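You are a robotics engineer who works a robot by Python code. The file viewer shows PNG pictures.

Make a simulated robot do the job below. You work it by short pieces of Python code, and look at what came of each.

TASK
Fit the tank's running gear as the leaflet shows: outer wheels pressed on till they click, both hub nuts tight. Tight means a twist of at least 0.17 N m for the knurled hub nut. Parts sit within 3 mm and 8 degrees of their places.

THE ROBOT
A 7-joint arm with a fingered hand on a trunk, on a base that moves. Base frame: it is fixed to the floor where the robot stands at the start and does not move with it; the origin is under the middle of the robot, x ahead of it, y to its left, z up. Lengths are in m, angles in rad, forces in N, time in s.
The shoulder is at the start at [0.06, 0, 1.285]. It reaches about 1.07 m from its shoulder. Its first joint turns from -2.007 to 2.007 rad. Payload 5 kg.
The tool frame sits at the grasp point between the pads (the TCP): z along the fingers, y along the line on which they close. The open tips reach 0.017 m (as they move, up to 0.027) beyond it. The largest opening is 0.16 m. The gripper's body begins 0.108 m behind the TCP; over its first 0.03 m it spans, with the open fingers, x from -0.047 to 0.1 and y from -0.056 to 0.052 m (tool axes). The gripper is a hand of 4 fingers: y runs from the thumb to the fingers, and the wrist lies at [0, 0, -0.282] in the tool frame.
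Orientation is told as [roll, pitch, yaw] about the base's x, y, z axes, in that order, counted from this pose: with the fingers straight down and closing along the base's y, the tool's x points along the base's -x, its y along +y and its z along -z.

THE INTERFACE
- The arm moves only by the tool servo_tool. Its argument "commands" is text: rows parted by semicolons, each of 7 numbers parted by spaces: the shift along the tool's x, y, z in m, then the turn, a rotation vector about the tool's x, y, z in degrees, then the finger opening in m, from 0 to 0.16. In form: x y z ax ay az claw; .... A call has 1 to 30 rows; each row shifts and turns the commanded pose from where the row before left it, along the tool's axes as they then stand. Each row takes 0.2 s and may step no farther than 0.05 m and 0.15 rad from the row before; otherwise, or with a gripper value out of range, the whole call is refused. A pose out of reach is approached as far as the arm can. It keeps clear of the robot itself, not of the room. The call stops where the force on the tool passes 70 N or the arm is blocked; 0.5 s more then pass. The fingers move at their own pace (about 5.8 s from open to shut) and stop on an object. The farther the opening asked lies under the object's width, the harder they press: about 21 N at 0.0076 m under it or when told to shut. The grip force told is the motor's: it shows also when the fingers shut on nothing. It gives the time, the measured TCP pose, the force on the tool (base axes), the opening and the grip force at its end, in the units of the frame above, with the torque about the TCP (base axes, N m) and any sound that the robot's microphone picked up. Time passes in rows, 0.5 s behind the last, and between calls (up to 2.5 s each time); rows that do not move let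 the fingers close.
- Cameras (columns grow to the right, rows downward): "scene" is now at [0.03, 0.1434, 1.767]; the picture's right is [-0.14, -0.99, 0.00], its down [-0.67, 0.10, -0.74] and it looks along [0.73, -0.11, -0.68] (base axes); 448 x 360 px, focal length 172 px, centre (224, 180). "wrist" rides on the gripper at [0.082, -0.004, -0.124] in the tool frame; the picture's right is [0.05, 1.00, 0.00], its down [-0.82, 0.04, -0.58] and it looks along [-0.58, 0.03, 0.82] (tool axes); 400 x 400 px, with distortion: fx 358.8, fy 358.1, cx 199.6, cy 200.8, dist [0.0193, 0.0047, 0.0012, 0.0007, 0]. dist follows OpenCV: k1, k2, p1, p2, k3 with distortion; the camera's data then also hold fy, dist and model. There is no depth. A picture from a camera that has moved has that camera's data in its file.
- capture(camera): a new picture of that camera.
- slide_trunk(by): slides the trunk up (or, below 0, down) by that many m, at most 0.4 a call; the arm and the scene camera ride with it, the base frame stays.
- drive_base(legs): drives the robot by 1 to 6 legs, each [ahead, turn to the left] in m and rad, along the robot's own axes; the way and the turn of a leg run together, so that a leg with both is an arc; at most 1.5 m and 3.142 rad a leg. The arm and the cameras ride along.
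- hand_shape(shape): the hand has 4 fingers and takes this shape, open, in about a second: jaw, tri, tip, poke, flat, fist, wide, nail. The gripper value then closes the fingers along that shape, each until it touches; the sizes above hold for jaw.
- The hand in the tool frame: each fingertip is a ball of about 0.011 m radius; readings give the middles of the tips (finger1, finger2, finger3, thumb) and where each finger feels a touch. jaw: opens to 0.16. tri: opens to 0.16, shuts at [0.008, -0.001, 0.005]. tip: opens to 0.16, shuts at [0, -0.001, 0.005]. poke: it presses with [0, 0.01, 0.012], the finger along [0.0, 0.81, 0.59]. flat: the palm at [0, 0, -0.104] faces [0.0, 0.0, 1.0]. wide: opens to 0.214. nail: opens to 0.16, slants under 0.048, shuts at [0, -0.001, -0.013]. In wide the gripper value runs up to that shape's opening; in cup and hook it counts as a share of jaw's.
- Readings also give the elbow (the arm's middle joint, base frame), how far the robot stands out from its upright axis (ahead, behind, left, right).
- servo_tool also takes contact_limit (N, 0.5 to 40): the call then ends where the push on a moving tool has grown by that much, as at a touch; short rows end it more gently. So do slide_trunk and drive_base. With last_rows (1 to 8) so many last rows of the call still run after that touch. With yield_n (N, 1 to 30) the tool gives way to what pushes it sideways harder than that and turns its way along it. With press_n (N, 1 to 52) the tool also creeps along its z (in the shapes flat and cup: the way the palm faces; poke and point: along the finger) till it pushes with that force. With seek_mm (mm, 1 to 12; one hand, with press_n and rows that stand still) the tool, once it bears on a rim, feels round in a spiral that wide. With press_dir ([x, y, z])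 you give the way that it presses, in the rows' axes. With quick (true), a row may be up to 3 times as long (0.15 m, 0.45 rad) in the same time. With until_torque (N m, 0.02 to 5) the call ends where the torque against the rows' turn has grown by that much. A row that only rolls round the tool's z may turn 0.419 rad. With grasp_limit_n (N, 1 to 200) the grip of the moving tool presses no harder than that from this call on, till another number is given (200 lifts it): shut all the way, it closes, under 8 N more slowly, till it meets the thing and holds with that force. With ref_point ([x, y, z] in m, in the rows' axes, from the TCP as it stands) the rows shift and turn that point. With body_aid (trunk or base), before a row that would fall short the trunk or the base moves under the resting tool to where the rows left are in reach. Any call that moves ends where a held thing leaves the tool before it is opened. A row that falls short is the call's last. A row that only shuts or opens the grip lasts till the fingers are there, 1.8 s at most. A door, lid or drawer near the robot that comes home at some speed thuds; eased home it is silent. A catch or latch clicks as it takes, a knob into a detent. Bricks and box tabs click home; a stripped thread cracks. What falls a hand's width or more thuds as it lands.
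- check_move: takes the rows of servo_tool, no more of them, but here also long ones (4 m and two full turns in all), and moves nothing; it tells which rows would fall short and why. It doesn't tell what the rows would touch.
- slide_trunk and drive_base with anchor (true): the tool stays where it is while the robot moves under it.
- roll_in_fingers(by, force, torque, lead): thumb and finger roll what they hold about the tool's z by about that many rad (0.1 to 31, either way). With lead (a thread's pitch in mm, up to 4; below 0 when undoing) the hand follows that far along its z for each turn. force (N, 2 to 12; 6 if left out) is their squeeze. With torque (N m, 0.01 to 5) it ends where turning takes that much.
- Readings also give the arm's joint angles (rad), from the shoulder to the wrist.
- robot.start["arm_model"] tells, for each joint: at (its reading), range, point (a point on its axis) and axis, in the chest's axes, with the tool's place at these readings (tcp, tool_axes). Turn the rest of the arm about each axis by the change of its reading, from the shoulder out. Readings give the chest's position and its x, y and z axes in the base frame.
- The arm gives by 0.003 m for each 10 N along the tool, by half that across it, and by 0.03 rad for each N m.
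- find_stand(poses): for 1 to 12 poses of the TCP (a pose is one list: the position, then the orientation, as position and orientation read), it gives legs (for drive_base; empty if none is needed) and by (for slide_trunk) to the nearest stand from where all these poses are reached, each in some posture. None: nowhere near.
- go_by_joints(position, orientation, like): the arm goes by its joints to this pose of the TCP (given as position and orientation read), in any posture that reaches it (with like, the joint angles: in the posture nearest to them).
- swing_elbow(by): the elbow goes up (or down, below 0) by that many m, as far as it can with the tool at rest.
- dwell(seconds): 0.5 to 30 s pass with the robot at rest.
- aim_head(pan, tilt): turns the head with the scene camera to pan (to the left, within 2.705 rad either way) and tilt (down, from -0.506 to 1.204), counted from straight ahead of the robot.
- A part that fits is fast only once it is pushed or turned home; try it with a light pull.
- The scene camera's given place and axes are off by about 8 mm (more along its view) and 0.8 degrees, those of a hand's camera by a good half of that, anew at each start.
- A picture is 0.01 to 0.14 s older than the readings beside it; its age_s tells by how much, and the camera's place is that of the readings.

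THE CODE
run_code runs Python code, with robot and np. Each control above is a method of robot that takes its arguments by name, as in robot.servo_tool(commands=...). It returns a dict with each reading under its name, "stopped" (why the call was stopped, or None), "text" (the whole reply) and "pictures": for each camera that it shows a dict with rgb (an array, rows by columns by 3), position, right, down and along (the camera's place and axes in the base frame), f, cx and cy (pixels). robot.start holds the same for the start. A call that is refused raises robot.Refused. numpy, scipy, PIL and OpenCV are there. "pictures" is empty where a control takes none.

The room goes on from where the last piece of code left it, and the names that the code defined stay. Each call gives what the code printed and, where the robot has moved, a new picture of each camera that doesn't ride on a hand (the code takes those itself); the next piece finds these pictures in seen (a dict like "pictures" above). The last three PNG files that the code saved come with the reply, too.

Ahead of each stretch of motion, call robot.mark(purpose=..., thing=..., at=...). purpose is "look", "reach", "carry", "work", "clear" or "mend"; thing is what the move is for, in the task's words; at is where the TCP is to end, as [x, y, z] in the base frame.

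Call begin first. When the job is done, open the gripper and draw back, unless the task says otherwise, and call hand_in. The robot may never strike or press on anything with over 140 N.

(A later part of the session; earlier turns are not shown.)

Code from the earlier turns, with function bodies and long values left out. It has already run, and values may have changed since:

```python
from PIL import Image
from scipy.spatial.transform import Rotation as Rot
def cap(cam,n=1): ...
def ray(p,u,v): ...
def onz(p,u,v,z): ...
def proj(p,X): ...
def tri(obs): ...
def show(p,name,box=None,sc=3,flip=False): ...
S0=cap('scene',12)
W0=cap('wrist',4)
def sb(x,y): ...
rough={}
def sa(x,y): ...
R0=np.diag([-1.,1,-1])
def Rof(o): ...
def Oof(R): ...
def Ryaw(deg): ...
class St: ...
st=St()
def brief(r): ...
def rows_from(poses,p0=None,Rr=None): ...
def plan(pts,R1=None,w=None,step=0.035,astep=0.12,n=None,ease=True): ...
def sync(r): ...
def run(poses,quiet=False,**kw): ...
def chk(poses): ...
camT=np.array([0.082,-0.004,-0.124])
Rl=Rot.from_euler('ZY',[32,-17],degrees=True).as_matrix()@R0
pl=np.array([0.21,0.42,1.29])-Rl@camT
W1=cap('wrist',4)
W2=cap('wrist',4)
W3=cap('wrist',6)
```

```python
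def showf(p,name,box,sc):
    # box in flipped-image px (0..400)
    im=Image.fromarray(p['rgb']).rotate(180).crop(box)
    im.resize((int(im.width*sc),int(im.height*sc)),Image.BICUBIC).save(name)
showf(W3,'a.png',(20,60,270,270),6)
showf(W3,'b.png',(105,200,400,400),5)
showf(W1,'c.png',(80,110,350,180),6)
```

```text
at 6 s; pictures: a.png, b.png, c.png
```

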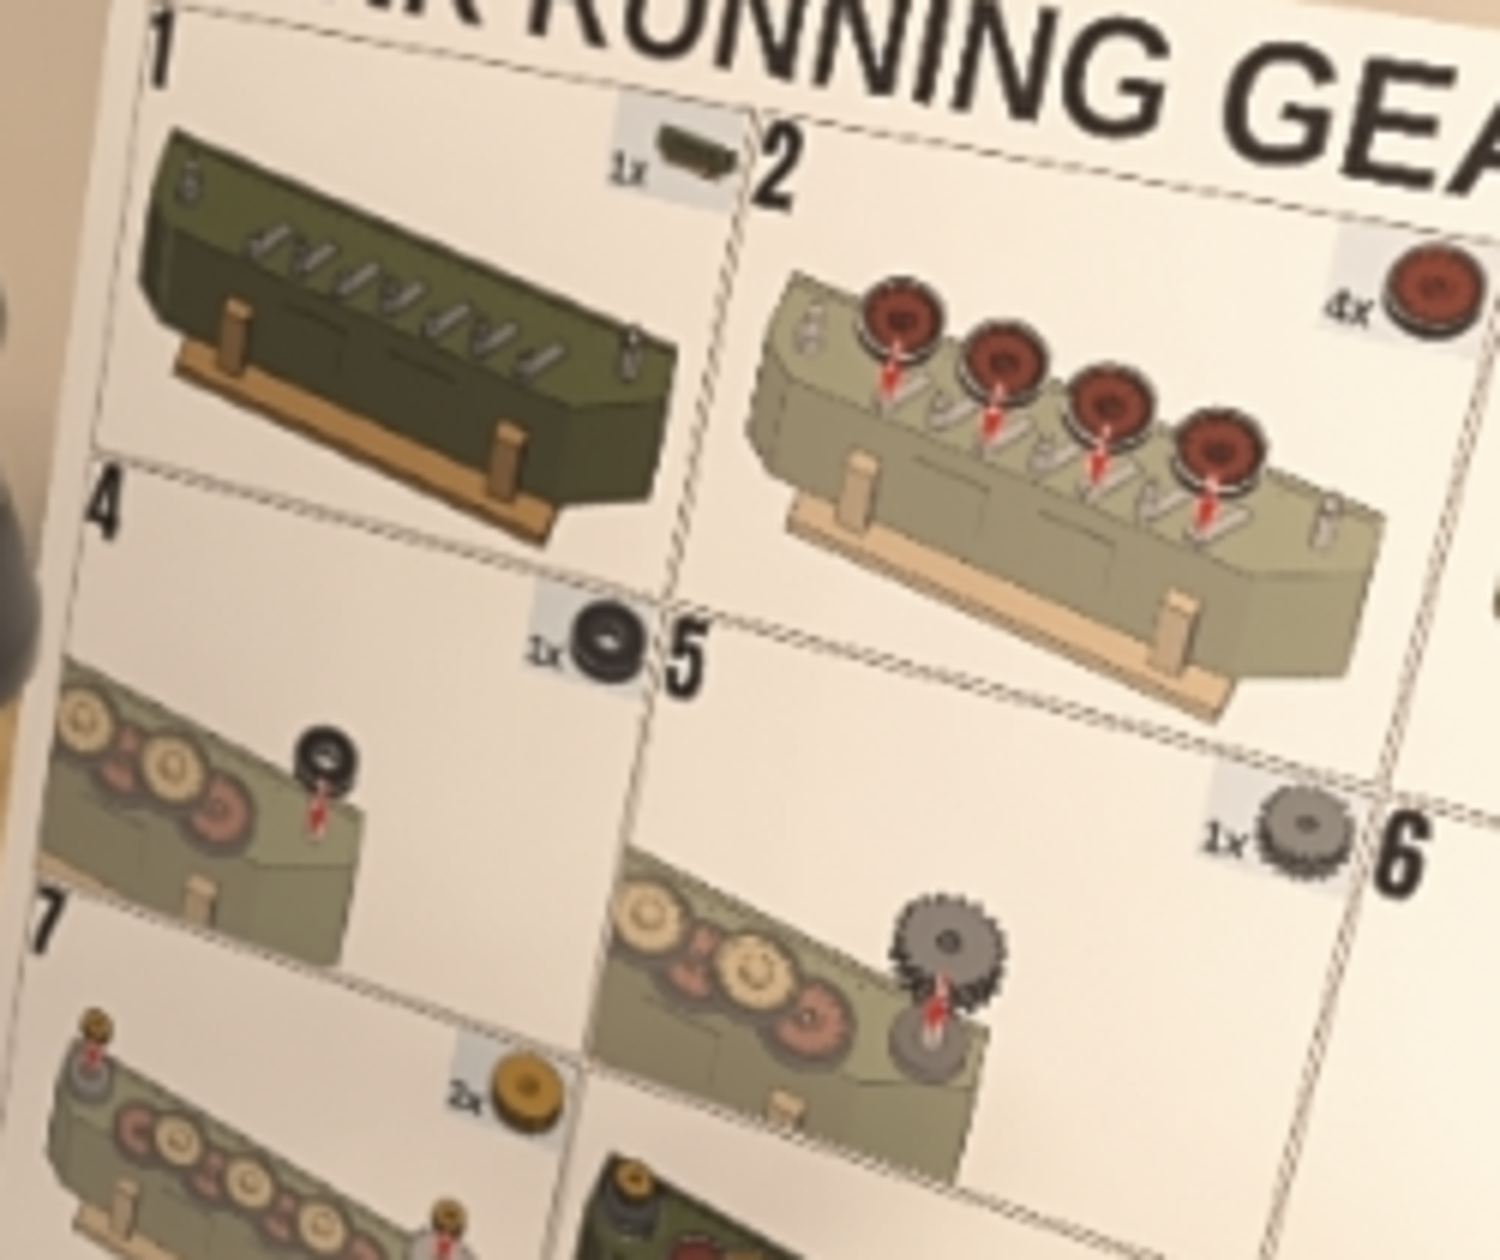

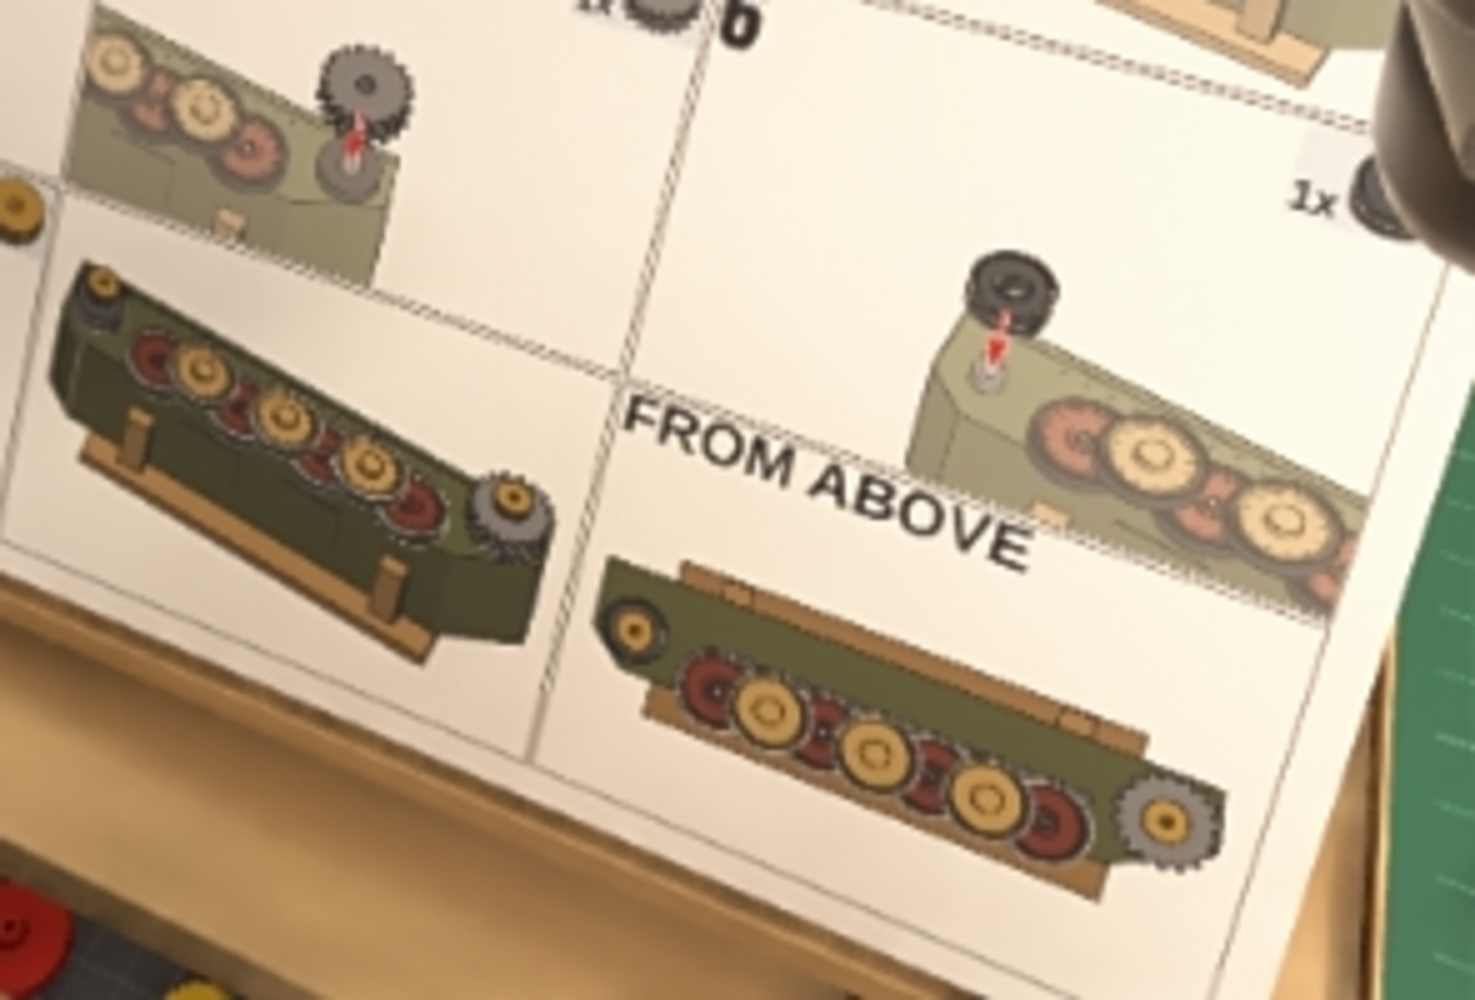

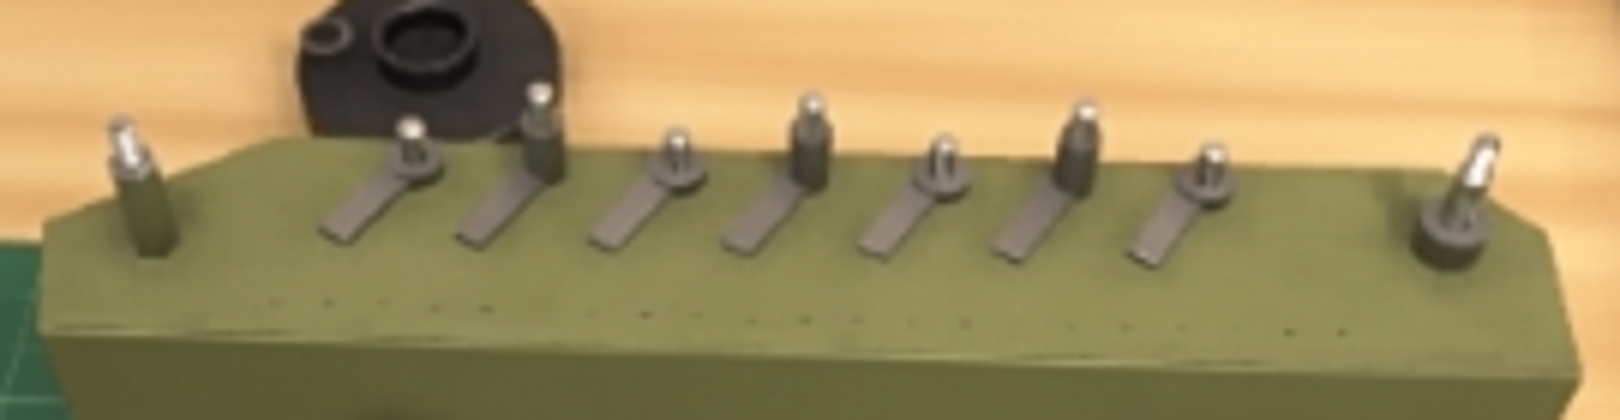

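```python
def f3(X,Y): return 400-X/3,400-Y/3
def fc(X,Y,box,sc): return 400-(box[0]+X/sc),400-(box[1]+Y/sc)
o1=dict(t1=(93,803),r2=(259,761),sp=(420,767),t3=(581,768),r4=(736,707),nutB=(281,901),t2=(396,920),r3=(557,909),gear=(764,914),
  hexT=(302,395),p1=(445,393),q1=(510,376),p2=(579,399),q2=(646,381),p3=(712,402),q3=(783,384),p4=(847,406),idT=(984,402),cFL=(262,496),cFR=(1029,519),matFR=(1068,1054),blk=(421,550))
o2=dict(t1=(557,841),r2=(720,806),sp=(890,827),t3=(1070,845),nutB=(772,964),t2=(897,995),r3=(1071,1000),r1=(388,769),idler=(439,653),nutA=(465,546),
  hexT=(821,428),p1=(944,436),q1=(1025,423),p2=(1090,448),cFL=(756,531),blk=(901,598))
P3={}
for k in o1:
    if k in o2:
        P3[k],e=tri([(W1,*f3(*o1[k])),(W2,*f3(*o2[k]))]);print(k,P3[k],e)
o0=dict(gear=(726,250),r4=(715,365),idT=(626,560),p4=(689,548),q3=(734,556),matFR=(548,204),cFR=(577,498))
for k in o0:
    P3[k],e=tri([(W1,*f3(*o1[k])),(W0,o0[k][0]/2,o0[k][1]/2)]);print(k,P3[k],e)
showf(W2,'a.png',(100,160,270,310),8)
showf(W1,'b.png',(75,215,290,340),7)
```

```text
t1 [0.5079 0.2172 0.8748] [0.0006, 0.0006]
r2 [0.5453 0.1546 0.873 ] [0.0012, 0.0012]
sp [0.5598 0.0818 0.8708] [0.001, 0.001]
t3 [0.5738 0.0081 0.8749] [0.0007, 0.0007]
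nutB [0.4848 0.118  0.8746] [0.001, 0.001]
t2 [0.4887 0.0682 0.8727] [0.0012, 0.0012]
r3 [0.5084 0.0029 0.8726] [0.001, 0.001]
hexT [0.6651 0.1537 0.9922] [0.0009, 0.0009]
p1 [0.7005 0.1026 0.9702] [0.0001, 0.0001]
q1 [0.707  0.0723 0.9814] [0.0001, 0.0001]
p2 [0.7132 0.0415 0.9687] [0.0005, 0.0005]
cFL [0.6346 0.1692 0.9553] [0.0008, 0.0008]
blk [0.6435 0.1019 0.9237] [0.0005, 0.0005]
gear [ 0.5211 -0.0832  0.8757] [0.0025, 0.0025]
r4 [ 0.6226 -0.0566  0.8678] [0.0021, 0.0021]
idT [ 0.7254 -0.1365  0.9895] [0.0029, 0.0029]
p4 [ 0.7305 -0.0805  0.9696] [0.0031, 0.0031]
q3 [ 0.7271 -0.0501  0.9797] [0.0033, 0.0033]
matFR [ 0.4992 -0.2128  0.8577] [0.0019, 0.0019]
cFR [ 0.7029 -0.1695  0.9464] [0.0022, 0.0022]
at 6 s; pictures: a.png, b.png
```

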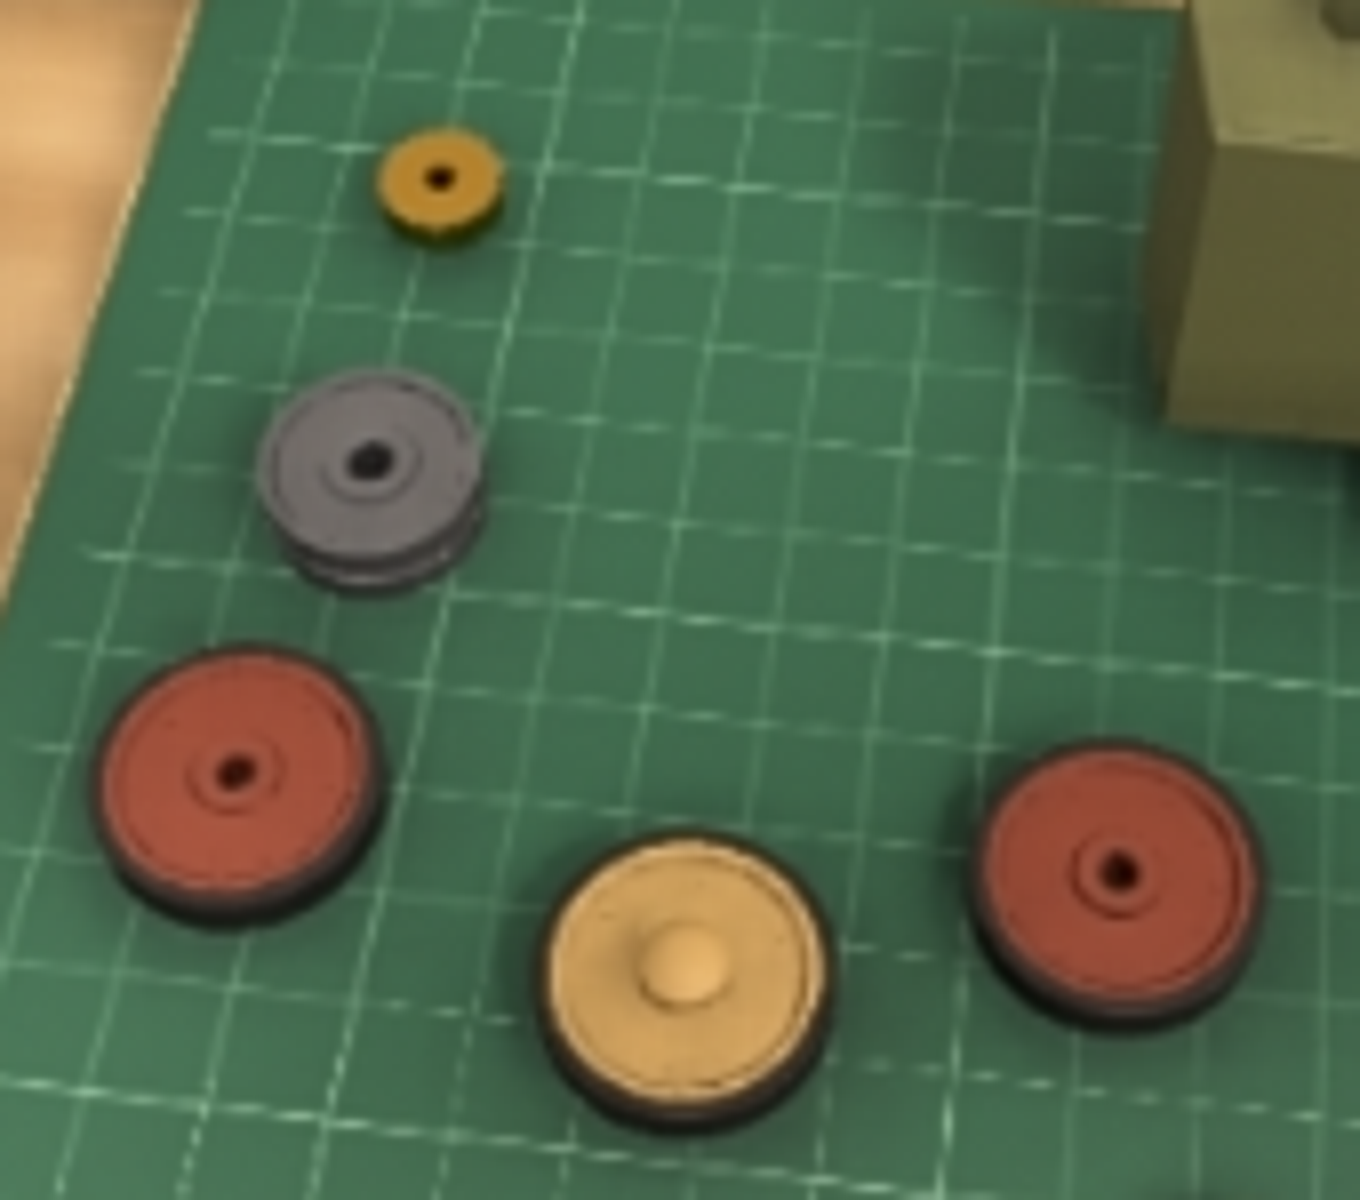

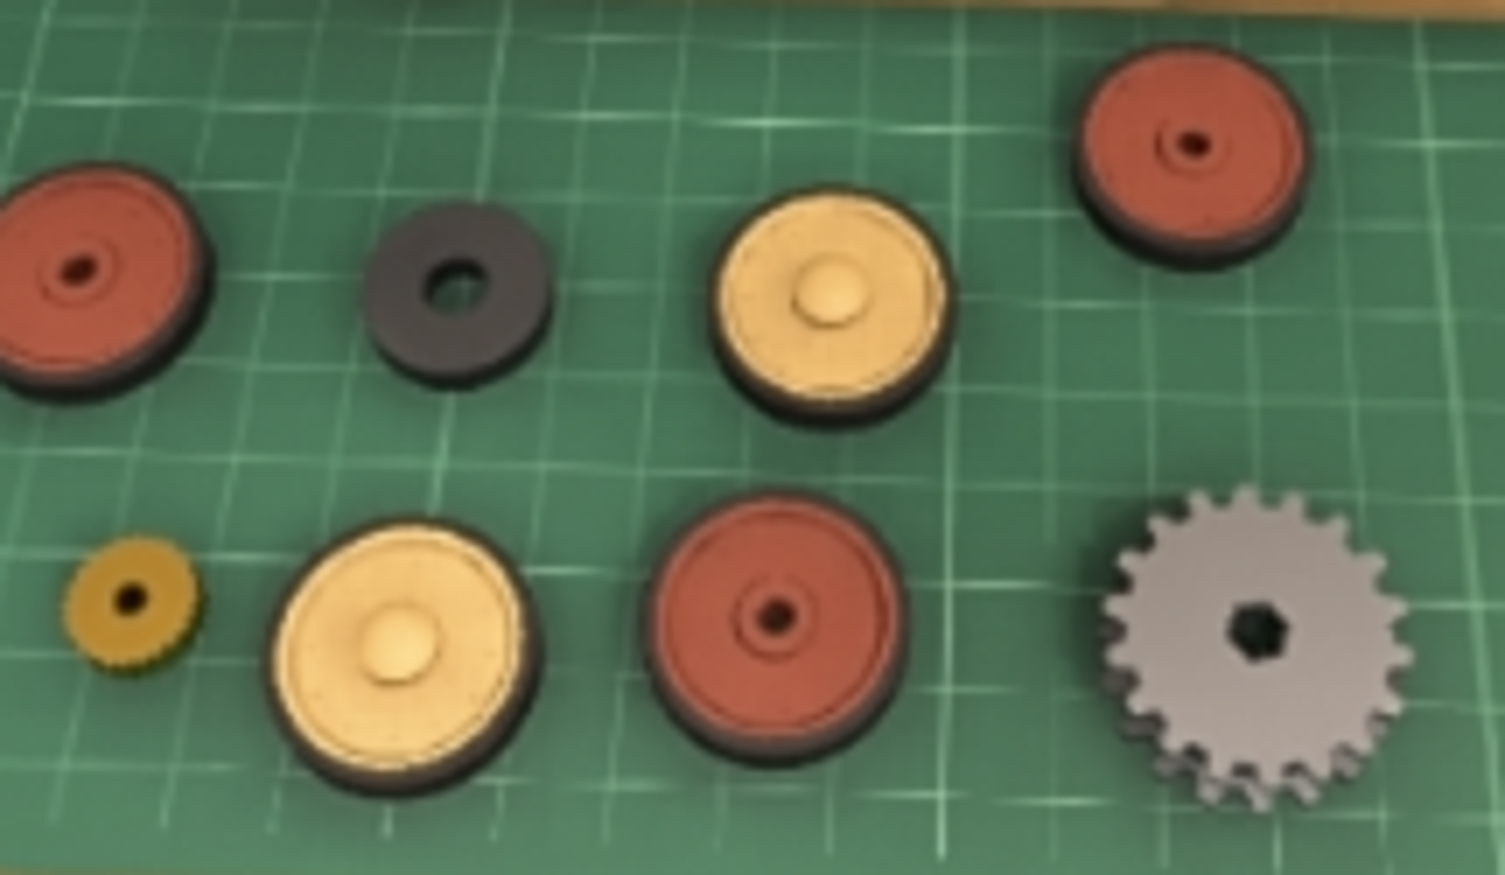

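```python
rd={'W0':([0.4034,-0.323,1.2402],[0,0.001,-0.001]),'W1':([0.4404,-0.0306,1.2009],[-0.001,-0.001,0.172]),'W2':([0.4187,0.1691,1.19],[0.001,-0.002,0.259]),'W3':([0.3049,0.4837,1.1944],[-0.001,-0.295,0.557])}
for k,(p_,o_) in rd.items():
    W=globals()[k]; R=Rof(o_); W['tcp']=np.array(p_);W['R']=R
    print(k,R.T@(W['position']-p_),R.T@W['right'],R.T@W['along'])
# leaflet corners
print(tri([(S0,*sa(48,355)),(W3,*f3(127,93))]))
print(tri([(S0,*sa(355,995)),(W3,*f3(32,822))]))
print(tri([(S0,*sa(1390,660)),(W2,*f3(43,920))]))
print(tri([(S0,*sa(1368,330)),(W2,*f3(218,519))]))
```

```text
W0 [ 0.0827 -0.0056 -0.123 ] [0.0526 0.9986 0.0015] [-0.5768  0.0292  0.8163]
W1 [ 0.0843 -0.0048 -0.1238] [0.0537 0.9985 0.0014] [-0.5768  0.0298  0.8162]
W2 [ 0.0817 -0.0042 -0.1227] [0.0535 0.9986 0.0025] [-0.5766  0.0289  0.8166]
W3 [ 0.0832 -0.005  -0.1245] [0.0513 0.9987 0.0019] [-0.5769  0.0282  0.8164]
(array([0.4835, 0.8286, 1.1809]), [0.0028, 0.0028])
(array([0.3335, 0.8012, 0.9132]), [0.0029, 0.0029])
(array([0.4051, 0.3744, 0.9314]), [0.003, 0.003])
(array([0.5893, 0.4077, 0.9309]), [0.0024, 0.0024])
at 6 s; pictures: none, as the robot has not moved
```

```python
cm={'W0':(np.array(robot.start['position']),Rof(robot.start['orientation'])),'W1':(np.array([0.44,-0.03,1.2]),Ryaw(10)),'W2':(np.array([0.42,0.17,1.19]),Ryaw(15)),'W3':(pl,Rl)}
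for k,(p_,R) in cm.items():
    W=globals()[k]
    print(k,R.T@(W['position']-p_),R.T@W['right'],R.T@W['along'])
for i in range(3):
    q=robot.capture(camera='wrist')['pictures']['wrist']; print(q['position'],q['right'],q['along'])
from scipy.optimize import least_squares
PIC={'W0':W0,'W1':W1,'W2':W2}
OBS=[]
for k,v in o0.items(): OBS.append(('W0',k,v[0]/2,v[1]/2,0.7))
for k,v in o1.items(): OBS.append(('W1',k,*f3(*v),0.5))
for k,v in o2.items(): OBS.append(('W2',k,*f3(*v),0.5))
def camM(p):
    M=np.array([p['right'],p['down'],p['along']]).T; U,_,Vt=np.linalg.svd(M); return U@Vt
def corr(p,m,e=None):
    M=camM(p); q=dict(p); pos=np.array(p['position'])+M@m[:3]; M=M@Rot.from_rotvec(m[3:6]).as_matrix()
    if e is not None: pos=pos+e[:3]; M=Rot.from_rotvec(e[3:]).as_matrix()@M
    q['position']=pos; q['right'],q['down'],q['along']=M.T
    if len(m)>6: q['f']=p['f']*(1+m[6]); q['fy']=p['fy']*(1+m[6])
    return q
def bundle(sp=0.0002,sr=0.0004,sf=0.002,verbose=True,extra=None):
    from collections import Counter
    c=Counter(o[1] for o in OBS); names=[k for k in c if c[k]>1]; obs=[o for o in OBS if o[1] in names]
    pics=sorted({o[0] for o in obs})
    X0=np.array([tri([(PIC[o[0]],o[2],o[3]) for o in obs if o[1]==k])[0] for k in names])
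    grp={k:([names.index(o[1]) for o in obs if o[0]==k],np.array([o[2:5] for o in obs if o[0]==k])) for k in pics}
    n=len(pics)
    def un(x): return x[:7],x[7:7+6*n].reshape(n,6),x[7+6*n:].reshape(-1,3)
    def res(x):
        m,E,X=un(x); r=[m[:3]/0.004,m[3:6]/0.007,[m[6]/sf],(E[:,:3]/sp).ravel(),(E[:,3:]/sr).ravel()]
        for i,k in enumerate(pics):
            idx,d=grp[k]; r.append(((np.atleast_2d(proj(corr(PIC[k],m,E[i]),X[idx]))-d[:,:2])/d[:,2:3]).ravel())
        if extra: r.append(extra(m,dict(zip(names,X))))
        return np.concatenate(r)
    s=least_squares(res,np.r_[np.zeros(7+6*n),X0.ravel()],x_scale=0.001,loss='soft_l1',f_scale=2)
    m,E,X=un(s.x); sd=np.sqrt(np.diag(np.linalg.inv(s.jac.T@s.jac))); sm,_,sX=un(sd)
    global MNT,PT,PE
    MNT=m; PT=dict(zip(names,X)); PE=dict(zip(pics,E))
    if verbose:
        print('cost',2*s.cost,'dof',len(s.fun)-len(s.x),'\nmount',m,'\nsd',sm)
        for k,x,d in zip(names,X,sX): print(k,x,d)
        for i,k in enumerate(pics):
            idx,d=grp[k]; e=np.atleast_2d(proj(corr(PIC[k],m,E[i]),X[idx]))-d[:,:2]
            print(k,E[i],'rms %.2f'%np.sqrt((e**2).mean()),[(names[j],ee.round(1).tolist()) for j,ee in zip(idx,e) if np.abs(ee).max()>1.2])
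bundle()
```

```text
W0 [ 0.0827 -0.0056 -0.123 ] [0.0526 0.9986 0.0015] [-0.5768  0.0292  0.8163]
W1 [ 0.0842 -0.0052 -0.1246] [0.0512 0.9987 0.0025] [-0.5777  0.0275  0.8157]
W2 [ 0.0834 -0.0047 -0.1225] [0.0507 0.9988 0.0016] [-0.5783  0.0281  0.8154]
W3 [ 0.0837 -0.0049 -0.1238] [0.0499 0.9987 0.0033] [-0.5756  0.0262  0.8174]
[0.2092 0.4184 1.2893] [-0.5689  0.8222 -0.0177] [ 0.6556  0.4405 -0.6134]
[0.2092 0.4184 1.2893] [-0.5689  0.8222 -0.0177] [ 0.6556  0.4405 -0.6134]
[0.2092 0.4184 1.2893] [-0.5689  0.8222 -0.0177] [ 0.6556  0.4405 -0.6134]
cost 23.5084788319949 dof 20 
mount [ 0.0024  0.0002  0.0001 -0.0032  0.      0.0099  0.    ] 
sd [0.0041 0.004  0.004  0.007  0.0043 0.0026 0.002 ]
gear [ 0.5229 -0.0794  0.8772] [0.0059 0.0047 0.0049]
r4 [ 0.6247 -0.0535  0.8692] [0.0064 0.005  0.0052]
idT [ 0.7274 -0.1351  0.9903] [0.0062 0.0052 0.005 ]
p4 [ 0.7333 -0.0789  0.9706] [0.0064 0.0052 0.0052]
q3 [ 0.7303 -0.0484  0.9808] [0.0064 0.0052 0.0052]
matFR [ 0.4999 -0.2085  0.858 ] [0.0059 0.0047 0.0048]
cFR [ 0.7041 -0.1676  0.9469] [0.0063 0.0052 0.005 ]
t1 [0.5095 0.2212 0.8761] [0.0056 0.0047 0.005 ]
r2 [0.5464 0.1583 0.8739] [0.0057 0.0048 0.005 ]
sp [0.5604 0.0854 0.8712] [0.0058 0.0048 0.0049]
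t3 [0.5737 0.0116 0.8749] [0.0058 0.0048 0.0049]
nutB [0.4856 0.1222 0.8753] [0.0055 0.0046 0.0048]
t2 [0.4891 0.0724 0.8729] [0.0055 0.0046 0.0047]
r3 [0.5083 0.0069 0.8723] [0.0056 0.0046 0.0047]
hexT [0.6663 0.1557 0.993 ] [0.0056 0.005  0.0049]
p1 [0.7012 0.1044 0.9708] [0.0058 0.0051 0.005 ]
q1 [0.7074 0.074  0.9817] [0.0058 0.0051 0.005 ]
p2 [0.7133 0.0432 0.9691] [0.0059 0.0051 0.005 ]
cFL [0.6359 0.1717 0.9562] [0.0057 0.0049 0.0049]
blk [0.6442 0.1044 0.9243] [0.0058 0.005  0.005 ]
W0 [ 0.0001  0.      0.0001  0.0001 -0.0002 -0.0001] rms 0.42 []
W1 [-0.0001 -0.     -0.0002 -0.0001  0.0005  0.    ] rms 0.22 []
W2 [ 0.0001  0.      0.0001 -0.     -0.0003  0.    ] rms 0.22 []
at 6 s; pictures: none, as the robot has not moved
```

```python
robot.mark(purpose='reach',thing='inner (red) road wheel',at=[0.546,0.157,0.879])
r=robot.hand_shape(shape='tip'); print(r['text'])
Wt=cap('wrist',2); show(Wt,'a.png',None,2,True)
St_=cap('scene',3); show(St_,'b.png',(0,180,200,330),6)
```

```text
clock: 7.3
position: [0.3043, 0.4826, 1.1955]
orientation: [0.0, -0.296, 0.557]
force: [-0.1, -1.0, -0.2]
ft_torque: [-0.01, -0.02, 0.0]
width: 0.1602
grip_force: 0.0
shape: tip
fingertips: [[0.03, 0.1238, -0.0144], [0.0005, 0.0901, 0.0052], [-0.0301, 0.1244, -0.0154], [0.0004, -0.0926, 0.0048]]
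joint angles: [-0.305, 0.398, 1.059, 1.939, -1.004, 1.047, -0.682]
elbow: [0.2123, 0.0826, 1.633]
trunk travel left (down, up): [-0.894, 0.096]
robot x, y, heading: [0.0016, 0.0036, 0.002]
stands out: [0.376, 0.302, 0.62, 0.345]
chest position: [-0.0001, 0.0014, 1.2858]
chest axes: [[1.0, 0.0, 0.0], [0.0, 1.0, -0.0002], [0.0, 0.0002, 1.0]]
head pan, tilt: [-0.145, 0.744]
at 7 s; pictures: scene, a.png, b.png
```

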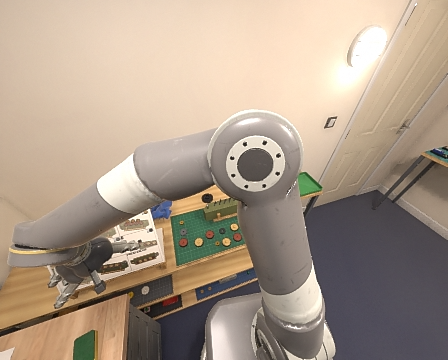

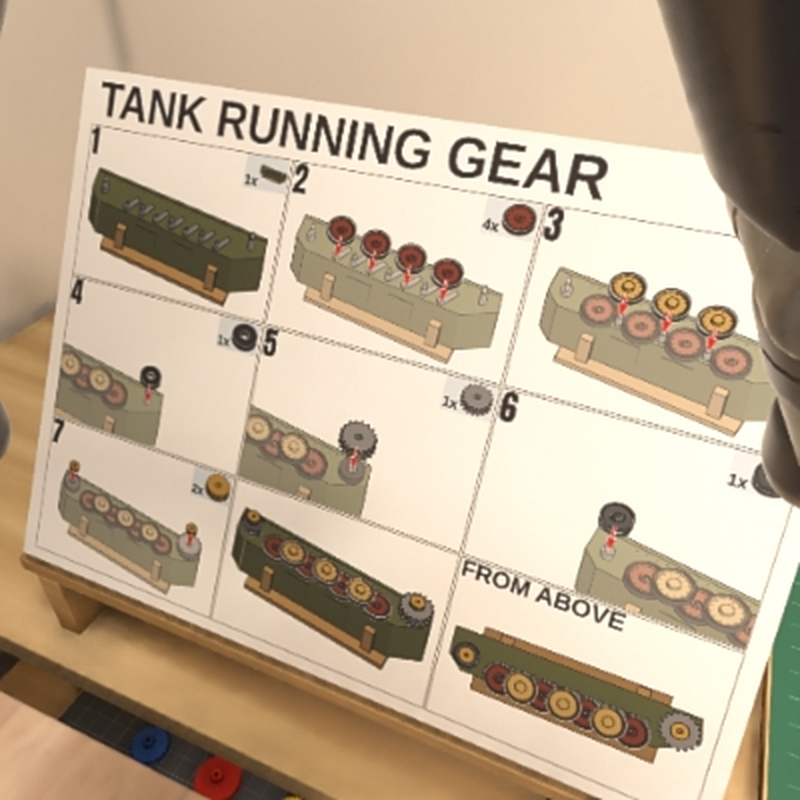

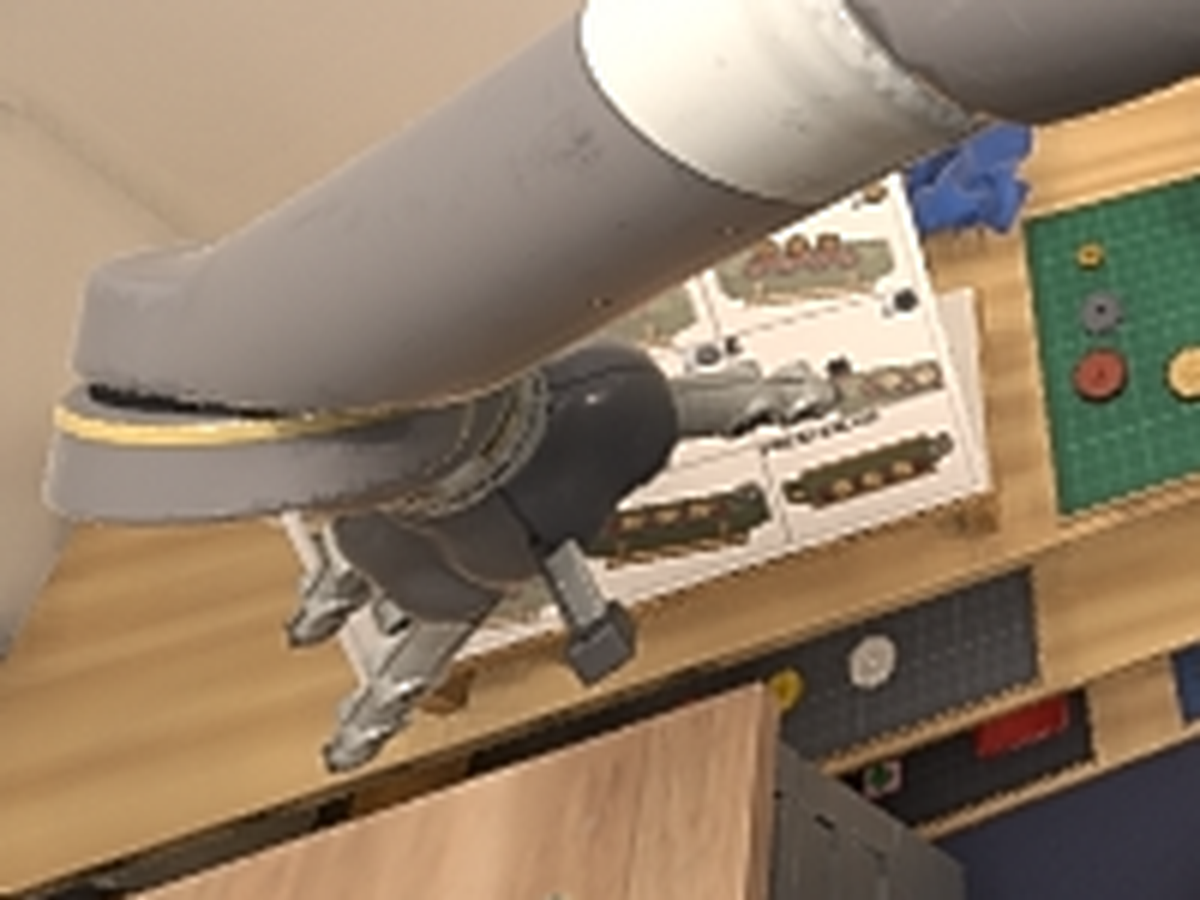

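```python
def chk2(lst):
    chk([(np.array(p,float),Ryaw(y),0.06) for p,y in lst])
chk2([([0.40,0.28,1.16],55),([0.546,0.157,1.0],75),([0.546,0.157,0.878],75),([0.56,0.13,1.03],75),([0.70,0.104,1.03],75),([0.70,0.104,0.97],75),([0.70,0.104,1.03],75),([0.517,0.302,1.03],130),([0.517,0.302,0.878],130),([0.517,0.302,1.03],130),([0.713,0.04,1.0],75),([0.508,0.005,0.878],55),([0.733,-0.08,1.0],75),([0.727,-0.135,0.98],75)])
```

```text
every row is in reach
fingertips at the last pose, as now bent (base frame): [[0.6, -0.132, 0.995], [0.64, -0.112, 0.975], [0.615, -0.074, 0.996], [0.817, -0.159, 0.977]]
at 7 s; pictures: scene
```

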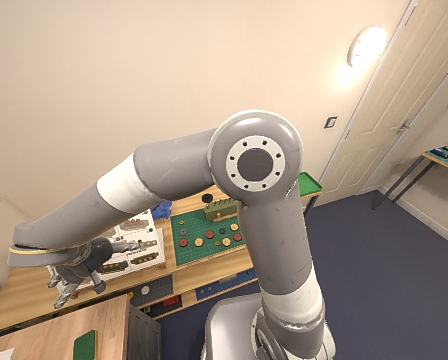

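```python
def bez(pts,n=40):
    P=np.array([st.p]+[np.array(q,float) for q in pts]); out=[]
    for t in np.linspace(0,1,n+1)[1:]:
        Q=P.copy()
        while len(Q)>1: Q=Q[:-1]*(1-t)+Q[1:]*t
        out.append(Q[0])
    return out
def snap(name,n=4):
    p=cap('wrist',n); p['tcp']=np.array(st.last['position']); p['R']=Rof(st.last['orientation']); p['cp']=st.p.copy(); p['cR']=st.R.copy(); p['tips']=np.array(st.last['fingertips'])
    PIC[name]=p; return p
for k,(p_,R) in cm.items(): globals()[k]['cp']=p_; globals()[k]['cR']=R
run(plan(bez([[0.40,0.25,1.18],[0.535,0.15,1.07]]),Ryaw(75),w=0.066,step=0.028))
snap('W4'); print(st.last['fingertips'],st.last['joint angles'],st.last['chest position'])
run(plan([[0.546,0.157,0.94]],step=0.028))
snap('W5'); print(st.last['fingertips'],st.last['joint angles'],st.last['chest position'])
show(PIC['W4'],'a.png',None,3,True);show(PIC['W5'],'b.png',None,3,True)
```

```text
{'stopped': None, 'clock': 10.9, 'position': [0.5335, 0.1486, 1.0711], 'orientation': [0.002, -0.003, 1.308], 'force': [0.6, 0.1, 0.9], 'ft_torque': [0.0, -0.03, -0.01], 'width': 0.0662, 'grip_force': 0.0}
   joints allow a turn about the tool's z of [6.283, -0.873]
[[0.0298, 0.1253, -0.0159], [-0.0002, 0.0433, 0.0059], [-0.0295, 0.1254, -0.0156], [0.001, -0.0456, 0.004]] [0.518, 0.731, 1.052, 1.953, -1.091, 1.107, -2.244] [-0.0004, 0.0011, 1.2851]
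{'stopped': None, 'clock': 12.3, 'position': [0.5459, 0.1566, 0.94], 'orientation': [0.002, -0.003, 1.306], 'force': [0.2, 0.8, 0.2], 'ft_torque': [-0.03, 0.0, 0.01], 'width': 0.0662, 'grip_force': 0.0}
   joints allow a turn about the tool's z of [6.283, -0.873]
[[0.0298, 0.1253, -0.0159], [-0.0002, 0.0433, 0.0059], [-0.0295, 0.1254, -0.0156], [0.001, -0.0456, 0.004]] [0.356, 0.962, 0.841, 1.913, -1.283, 0.916, -2.026] [0.001, 0.0013, 1.2854]
at 12 s; pictures: scene, a.png, b.png
```

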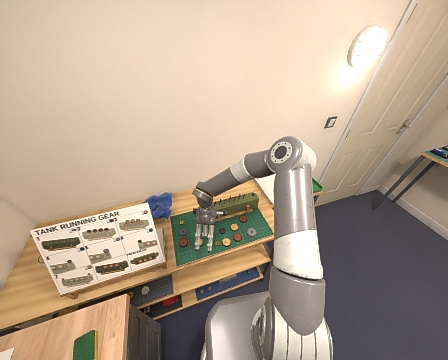

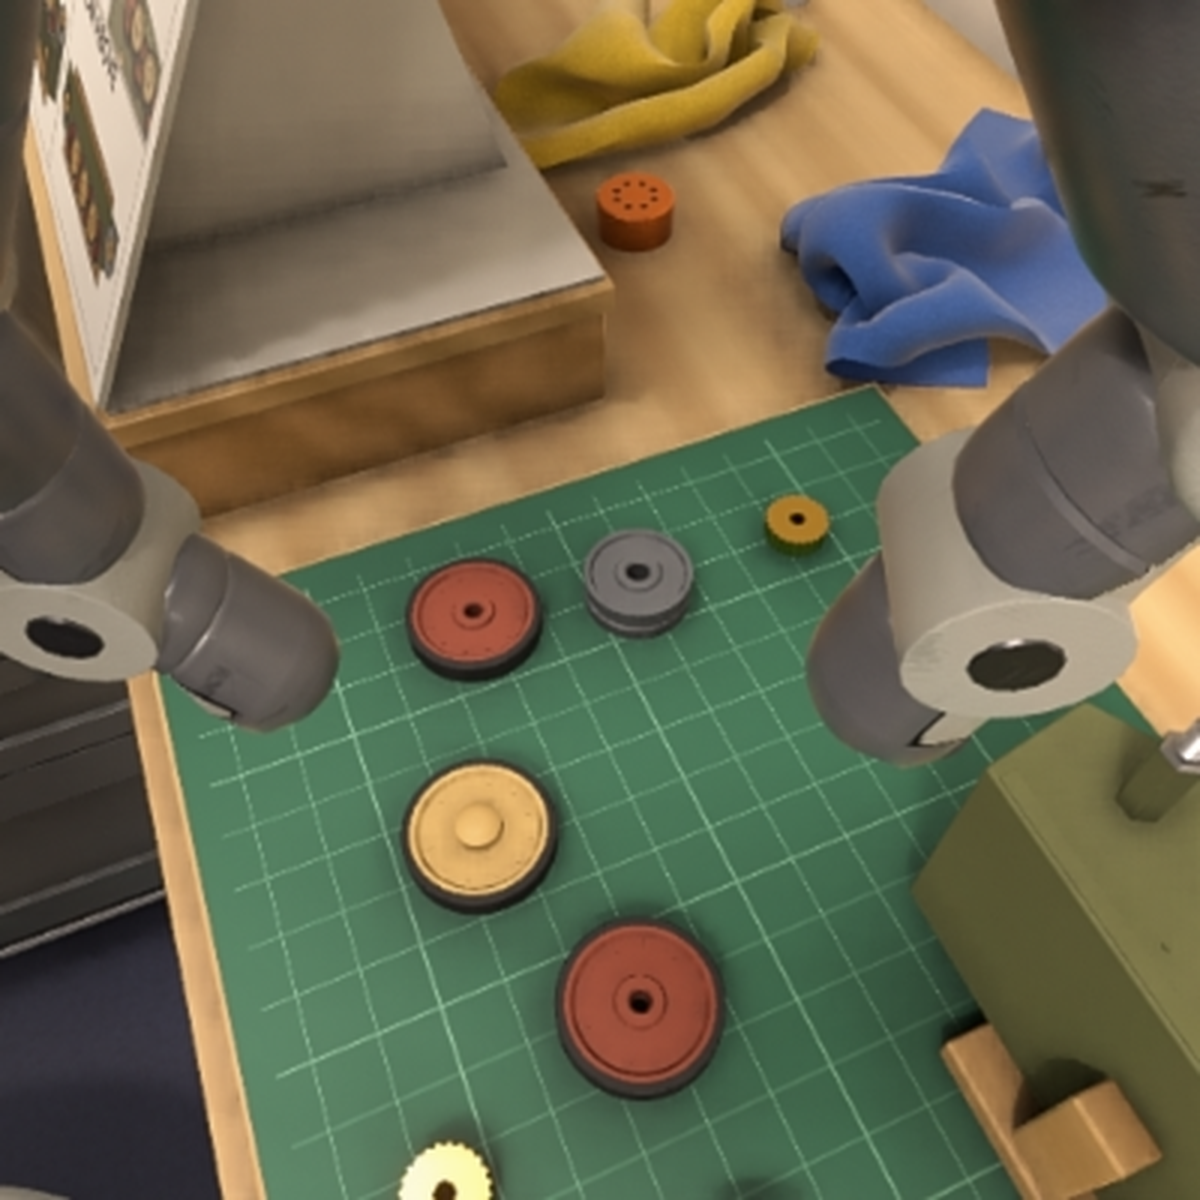

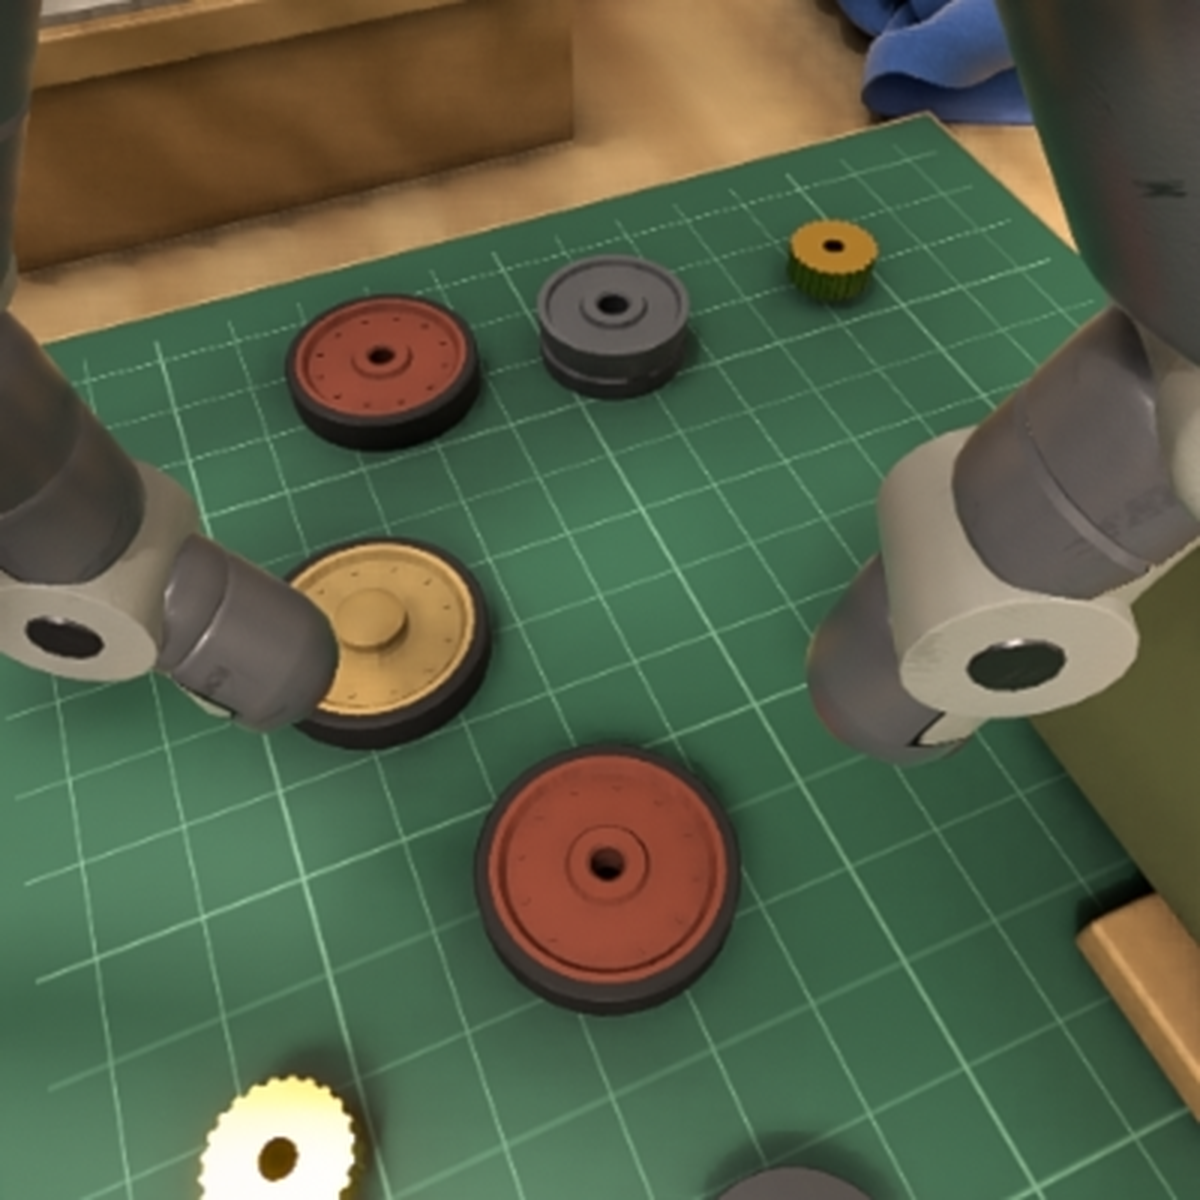

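```python
from scipy.ndimage import map_coordinates, gaussian_filter1d
def C(name): return corr(PIC[name],MNT,PE.get(name))
def chan(p,kind):
    a=p['rgb'].astype(float)
    return {'R':a[...,0],'RG':a[...,0]-a[...,1],'L':a.mean(2),'nL':-a.mean(2),'RB':a[...,0]-a[...,2],'nR':-a[...,0],'BG':a[...,2]-a[...,1]}[kind]
def samp(I,uv): return map_coordinates(I,[uv[...,1]-0.5,uv[...,0]-0.5],order=3,mode='nearest')
def edges(p,c,r,kind='R',dr=0.003,n=72,thr=0.4,Rm=np.eye(3),amin=0,amax=360):
    I=chan(p,kind); a=np.radians(np.linspace(amin,amax,n,endpoint=False)); rr=np.linspace(r-dr,r+dr,61)
    X=np.array(c)+np.stack([np.outer(np.cos(a),rr),np.outer(np.sin(a),rr),np.zeros((n,61))],-1)@Rm.T
    uv=proj(p,X.reshape(-1,3)).reshape(n,61,2); v=samp(I,uv)
    g=-gaussian_filter1d(v,2,axis=1,order=1); j=g.argmax(1); s=g.max(1)
    e=uv[np.arange(n),j]; ok=(j>2)&(j<58)&(s>thr*np.percentile(s,75))&(e.min(1)>2)&(e.max(1)<398)
    return e[ok]
def fitc(p,e,z,r=None):
    Q=np.array([onz(p,u,v,z)[:2] for u,v in e])
    A=np.c_[2*Q,np.ones(len(Q))]; s=np.linalg.lstsq(A,(Q**2).sum(1),rcond=None)[0]; x0=np.r_[s[:2],np.sqrt(s[2]+s[:2]@s[:2])]
    s=least_squares(lambda x:np.linalg.norm(Q-x[:2],axis=1)-(r or x[2]),x0,loss='cauchy',f_scale=0.0002)
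    return np.r_[s.x[:2],z],s.x[2],np.median(np.abs(s.fun))
def circ(p,c,r,kind='R',dr=0.003):
    c=np.array(c,float)
    for d in (dr,dr*0.6):
        e=edges(p,c,r,kind,d); c,r,res=fitc(p,e,c[2])
    return c,r,res,len(e)
o4=dict(r2=(640,1001),t1=(479,825),r1=(473,610),idler=(638,572),nutA=(797,519),nutB=(445,1191),cFL=(987,772),matBL=(876,387))
o5=dict(r2=(607,863),t1=(371,618),r1=(381,355),idler=(613,304),nutA=(834,246),nutB=(278,1158),matBL=(928,115))
o2['matBL']=(384,450)
OBS.append(('W2','matBL',*f3(384,450),0.7))
for k,v in o4.items(): OBS.append(('W4',k,*f3(*v),0.5))
for k,v in o5.items(): OBS.append(('W5',k,*f3(*v),0.5))
bundle(sp=0.0005,sr=0.001,verbose=False)
def addcirc(pic,k,r=0.022,kind='R',c=None):
    p=C(pic); c,r,res,n=circ(p,PT[k] if c is None else c,r,kind); u,v=proj(p,c)
    OBS[:]=[o for o in OBS if not(o[0]==pic and o[1]==k)]; OBS.append((pic,k,u,v,0.2)); print(pic,k,c,round(r,4),round(res,5),n)
for o in list(OBS):
    if o[1] in('r1','r2','r3','r4','t1','t2','t3'): addcirc(o[0],o[1],c=onz(C(o[0]),o[2],o[3],PT[o[1]][2]))
bundle(sp=0.0005,sr=0.001)
```

```text
W0 r4 [ 0.6292 -0.062   0.8665] 0.0223 0.00015 72
W1 t1 [0.5122 0.2118 0.8744] 0.0221 0.00012 72
W1 r2 [0.5501 0.1497 0.8721] 0.0222 7e-05 72
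W1 t3 [0.5745 0.0018 0.8749] 0.0221 6e-05 72
W1 r4 [ 0.6282 -0.063   0.8665] 0.0224 0.0001 72
W1 t2 [0.4911 0.0632 0.8726] 0.0221 9e-05 72
W1 r3 [ 0.5106 -0.0022  0.8725] 0.0221 0.0001 72
W2 t1 [0.5124 0.2121 0.8744] 0.022 6e-05 72
W2 r2 [0.5503 0.1493 0.8721] 0.0221 8e-05 72
W2 t3 [0.5745 0.0032 0.8749] 0.0219 0.00011 72
W2 t2 [0.4915 0.0633 0.8726] 0.022 6e-05 72
W2 r3 [ 0.5109 -0.0018  0.8725] 0.022 7e-05 72
W2 r1 [0.5248 0.2966 0.8716] 0.0221 6e-05 72
W4 r2 [0.5504 0.1493 0.8721] 0.0219 6e-05 72
W4 t1 [0.5134 0.2115 0.8744] 0.0218 6e-05 72
W4 r1 [0.5246 0.2966 0.8716] 0.022 7e-05 72
W5 r2 [0.5504 0.1495 0.8721] 0.0218 5e-05 72
W5 t1 [0.5137 0.211  0.8744] 0.0216 4e-05 53
W5 r1 [0.5247 0.2968 0.8716] 0.0219 6e-05 72
cost 32.92257432878411 dof 46 
mount [-0.0047  0.0021  0.0014  0.0002 -0.0058  0.013   0.0003] 
sd [0.0014 0.0027 0.0035 0.0034 0.0031 0.0022 0.0019]
gear [ 0.5258 -0.0885  0.8754] [0.0017 0.0013 0.0052]
idT [ 0.7308 -0.1452  0.9881] [0.0027 0.0016 0.0049]
p4 [ 0.737  -0.089   0.9682] [0.0029 0.0016 0.0051]
q3 [ 0.7343 -0.0583  0.9782] [0.0029 0.0017 0.0051]
matFR [ 0.5019 -0.2179  0.8567] [0.0018 0.0014 0.0051]
cFR [ 0.7071 -0.1777  0.9449] [0.0027 0.0016 0.005 ]
sp [0.5637 0.0759 0.8698] [0.0016 0.0012 0.005 ]
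nutB [0.4889 0.1132 0.8743] [0.001  0.001  0.0044]
hexT [0.6707 0.1461 0.991 ] [0.002  0.0014 0.0047]
p1 [0.7048 0.0944 0.9692] [0.0023 0.0014 0.0048]
q1 [0.7106 0.0639 0.9805] [0.0023 0.0014 0.0048]
p2 [0.7161 0.0331 0.9681] [0.0024 0.0015 0.0048]
cFL [0.6382 0.1617 0.9557] [0.0015 0.0014 0.0047]
blk [0.6478 0.0946 0.9227] [0.002  0.0013 0.0049]
idler [0.5862 0.2962 0.8768] [0.0012 0.0015 0.0045]
nutA [0.6524 0.3089 0.8741] [0.0014 0.0017 0.0046]
matBL [0.7153 0.3834 0.8605] [0.0019 0.0025 0.0048]
r4 [ 0.6276 -0.0634  0.8684] [0.0019 0.0014 0.0049]
t1 [0.5133 0.2125 0.8719] [0.001  0.001  0.0043]
r2 [0.5503 0.1492 0.872 ] [0.001  0.0011 0.0044]
t3 [0.5764 0.0018 0.8713] [0.0015 0.0012 0.0046]
t2 [0.4917 0.063  0.8715] [0.0011 0.001  0.0045]
r3 [ 0.5113 -0.0024  0.8711] [0.0013 0.0011 0.0045]
r1 [0.5246 0.2964 0.8718] [0.001  0.0011 0.0044]
W0 [ 0.0001  0.      0.0003  0.0003 -0.0005 -0.    ] rms 0.43 []
W1 [ 0.     -0.     -0.0009 -0.0003  0.0006  0.0001] rms 0.19 []
W2 [-0.0001 -0.0001  0.0002 -0.0001 -0.0002 -0.0006] rms 0.22 []
W4 [ 0.0002 -0.0001  0.0005  0.0002 -0.0002  0.0002] rms 0.24 []
W5 [-0.0001  0.0002 -0.0002 -0.0002  0.0003  0.0001] rms 0.12 []
at 12 s; pictures: none, as the robot has not moved
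```

```python
def tcp_for(c,R,off=(0.0003,-0.001)): return np.array(c,float)-R@np.array([off[0],off[1],0])
g=tcp_for(PT['r2'],st.R)
run(plan([[g[0],g[1],0.892]],w=0.062,step=0.016))
r=run(plan([[g[0],g[1],0.868]],step=0.002,ease=False),contact_limit=2.5)
print(r['text'])
snap('W6'); show(PIC['W6'],'a.png',None,3,True)
```

```text
{'stopped': None, 'clock': 13.4, 'position': [0.5482, 0.15, 0.8912], 'orientation': [0.002, -0.003, 1.306], 'force': [0.9, -0.5, -0.3], 'ft_torque': [0.02, 0.01, -0.02], 'width': 0.0623, 'grip_force': 0.1}
   joints allow a turn about the tool's z of [6.283, -1.047]
{'stopped': "stopped in row 9: the force on the tool changed by as much as was asked; the commanded pose now lies on the row's line, as far along as the tool got", 'clock': 15.8, 'position': [0.5488, 0.1487, 0.878], 'orientation': [0.002, -0.003, 1.306], 'force': [-0.9, -0.3, 1.6], 'ft_torque': [0.02, 0.1, 0.04], 'width': 0.0612, 'grip_force': 0.0}
   touch [None, [0.0013, 0.0417, 0.0186], None, None]
   joints allow a turn about the tool's z of [6.283, -1.047]
   stopped in row 9 the force on the tool changed by as much as was asked; the commanded pose now lies on the row's line, as far along as the tool got
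clock: 15.8
position: [0.5488, 0.1487, 0.878]
orientation: [0.002, -0.003, 1.306]
force: [-0.9, -0.3, 1.6]
ft_torque: [0.02, 0.1, 0.04]
width: 0.0612
grip_force: 0.0
shape: tip
fingertips: [[0.0298, 0.1253, -0.0159], [0.0003, 0.0409, 0.0057], [-0.0295, 0.1254, -0.0156], [0.0001, -0.0442, 0.0037]]
touch: [-, [0.0013, 0.0417, 0.0186], -, -]
joint angles: [0.305, 1.065, 0.744, 1.869, -1.351, 0.826, -1.958]
elbow: [0.4017, -0.0803, 1.4468]
joints allow a turn about the tool's z of: [6.283, -1.047]
trunk travel left (down, up): [-0.895, 0.095]
robot x, y, heading: [0.0016, 0.0036, 0.002]
stands out: [0.64, 0.302, 0.345, 0.345]
chest position: [0.0011, 0.0014, 1.2852]
chest axes: [[1.0, 0.0, 0.0], [0.0, 1.0, 0.0], [0.0, 0.0, 1.0]]
head pan, tilt: [-0.145, 0.744]
stopped in row 9: the force on the tool changed by as much as was asked; the commanded pose now lies on the row's line, as far along as the tool got
at 16 s; pictures: scene, a.png
```

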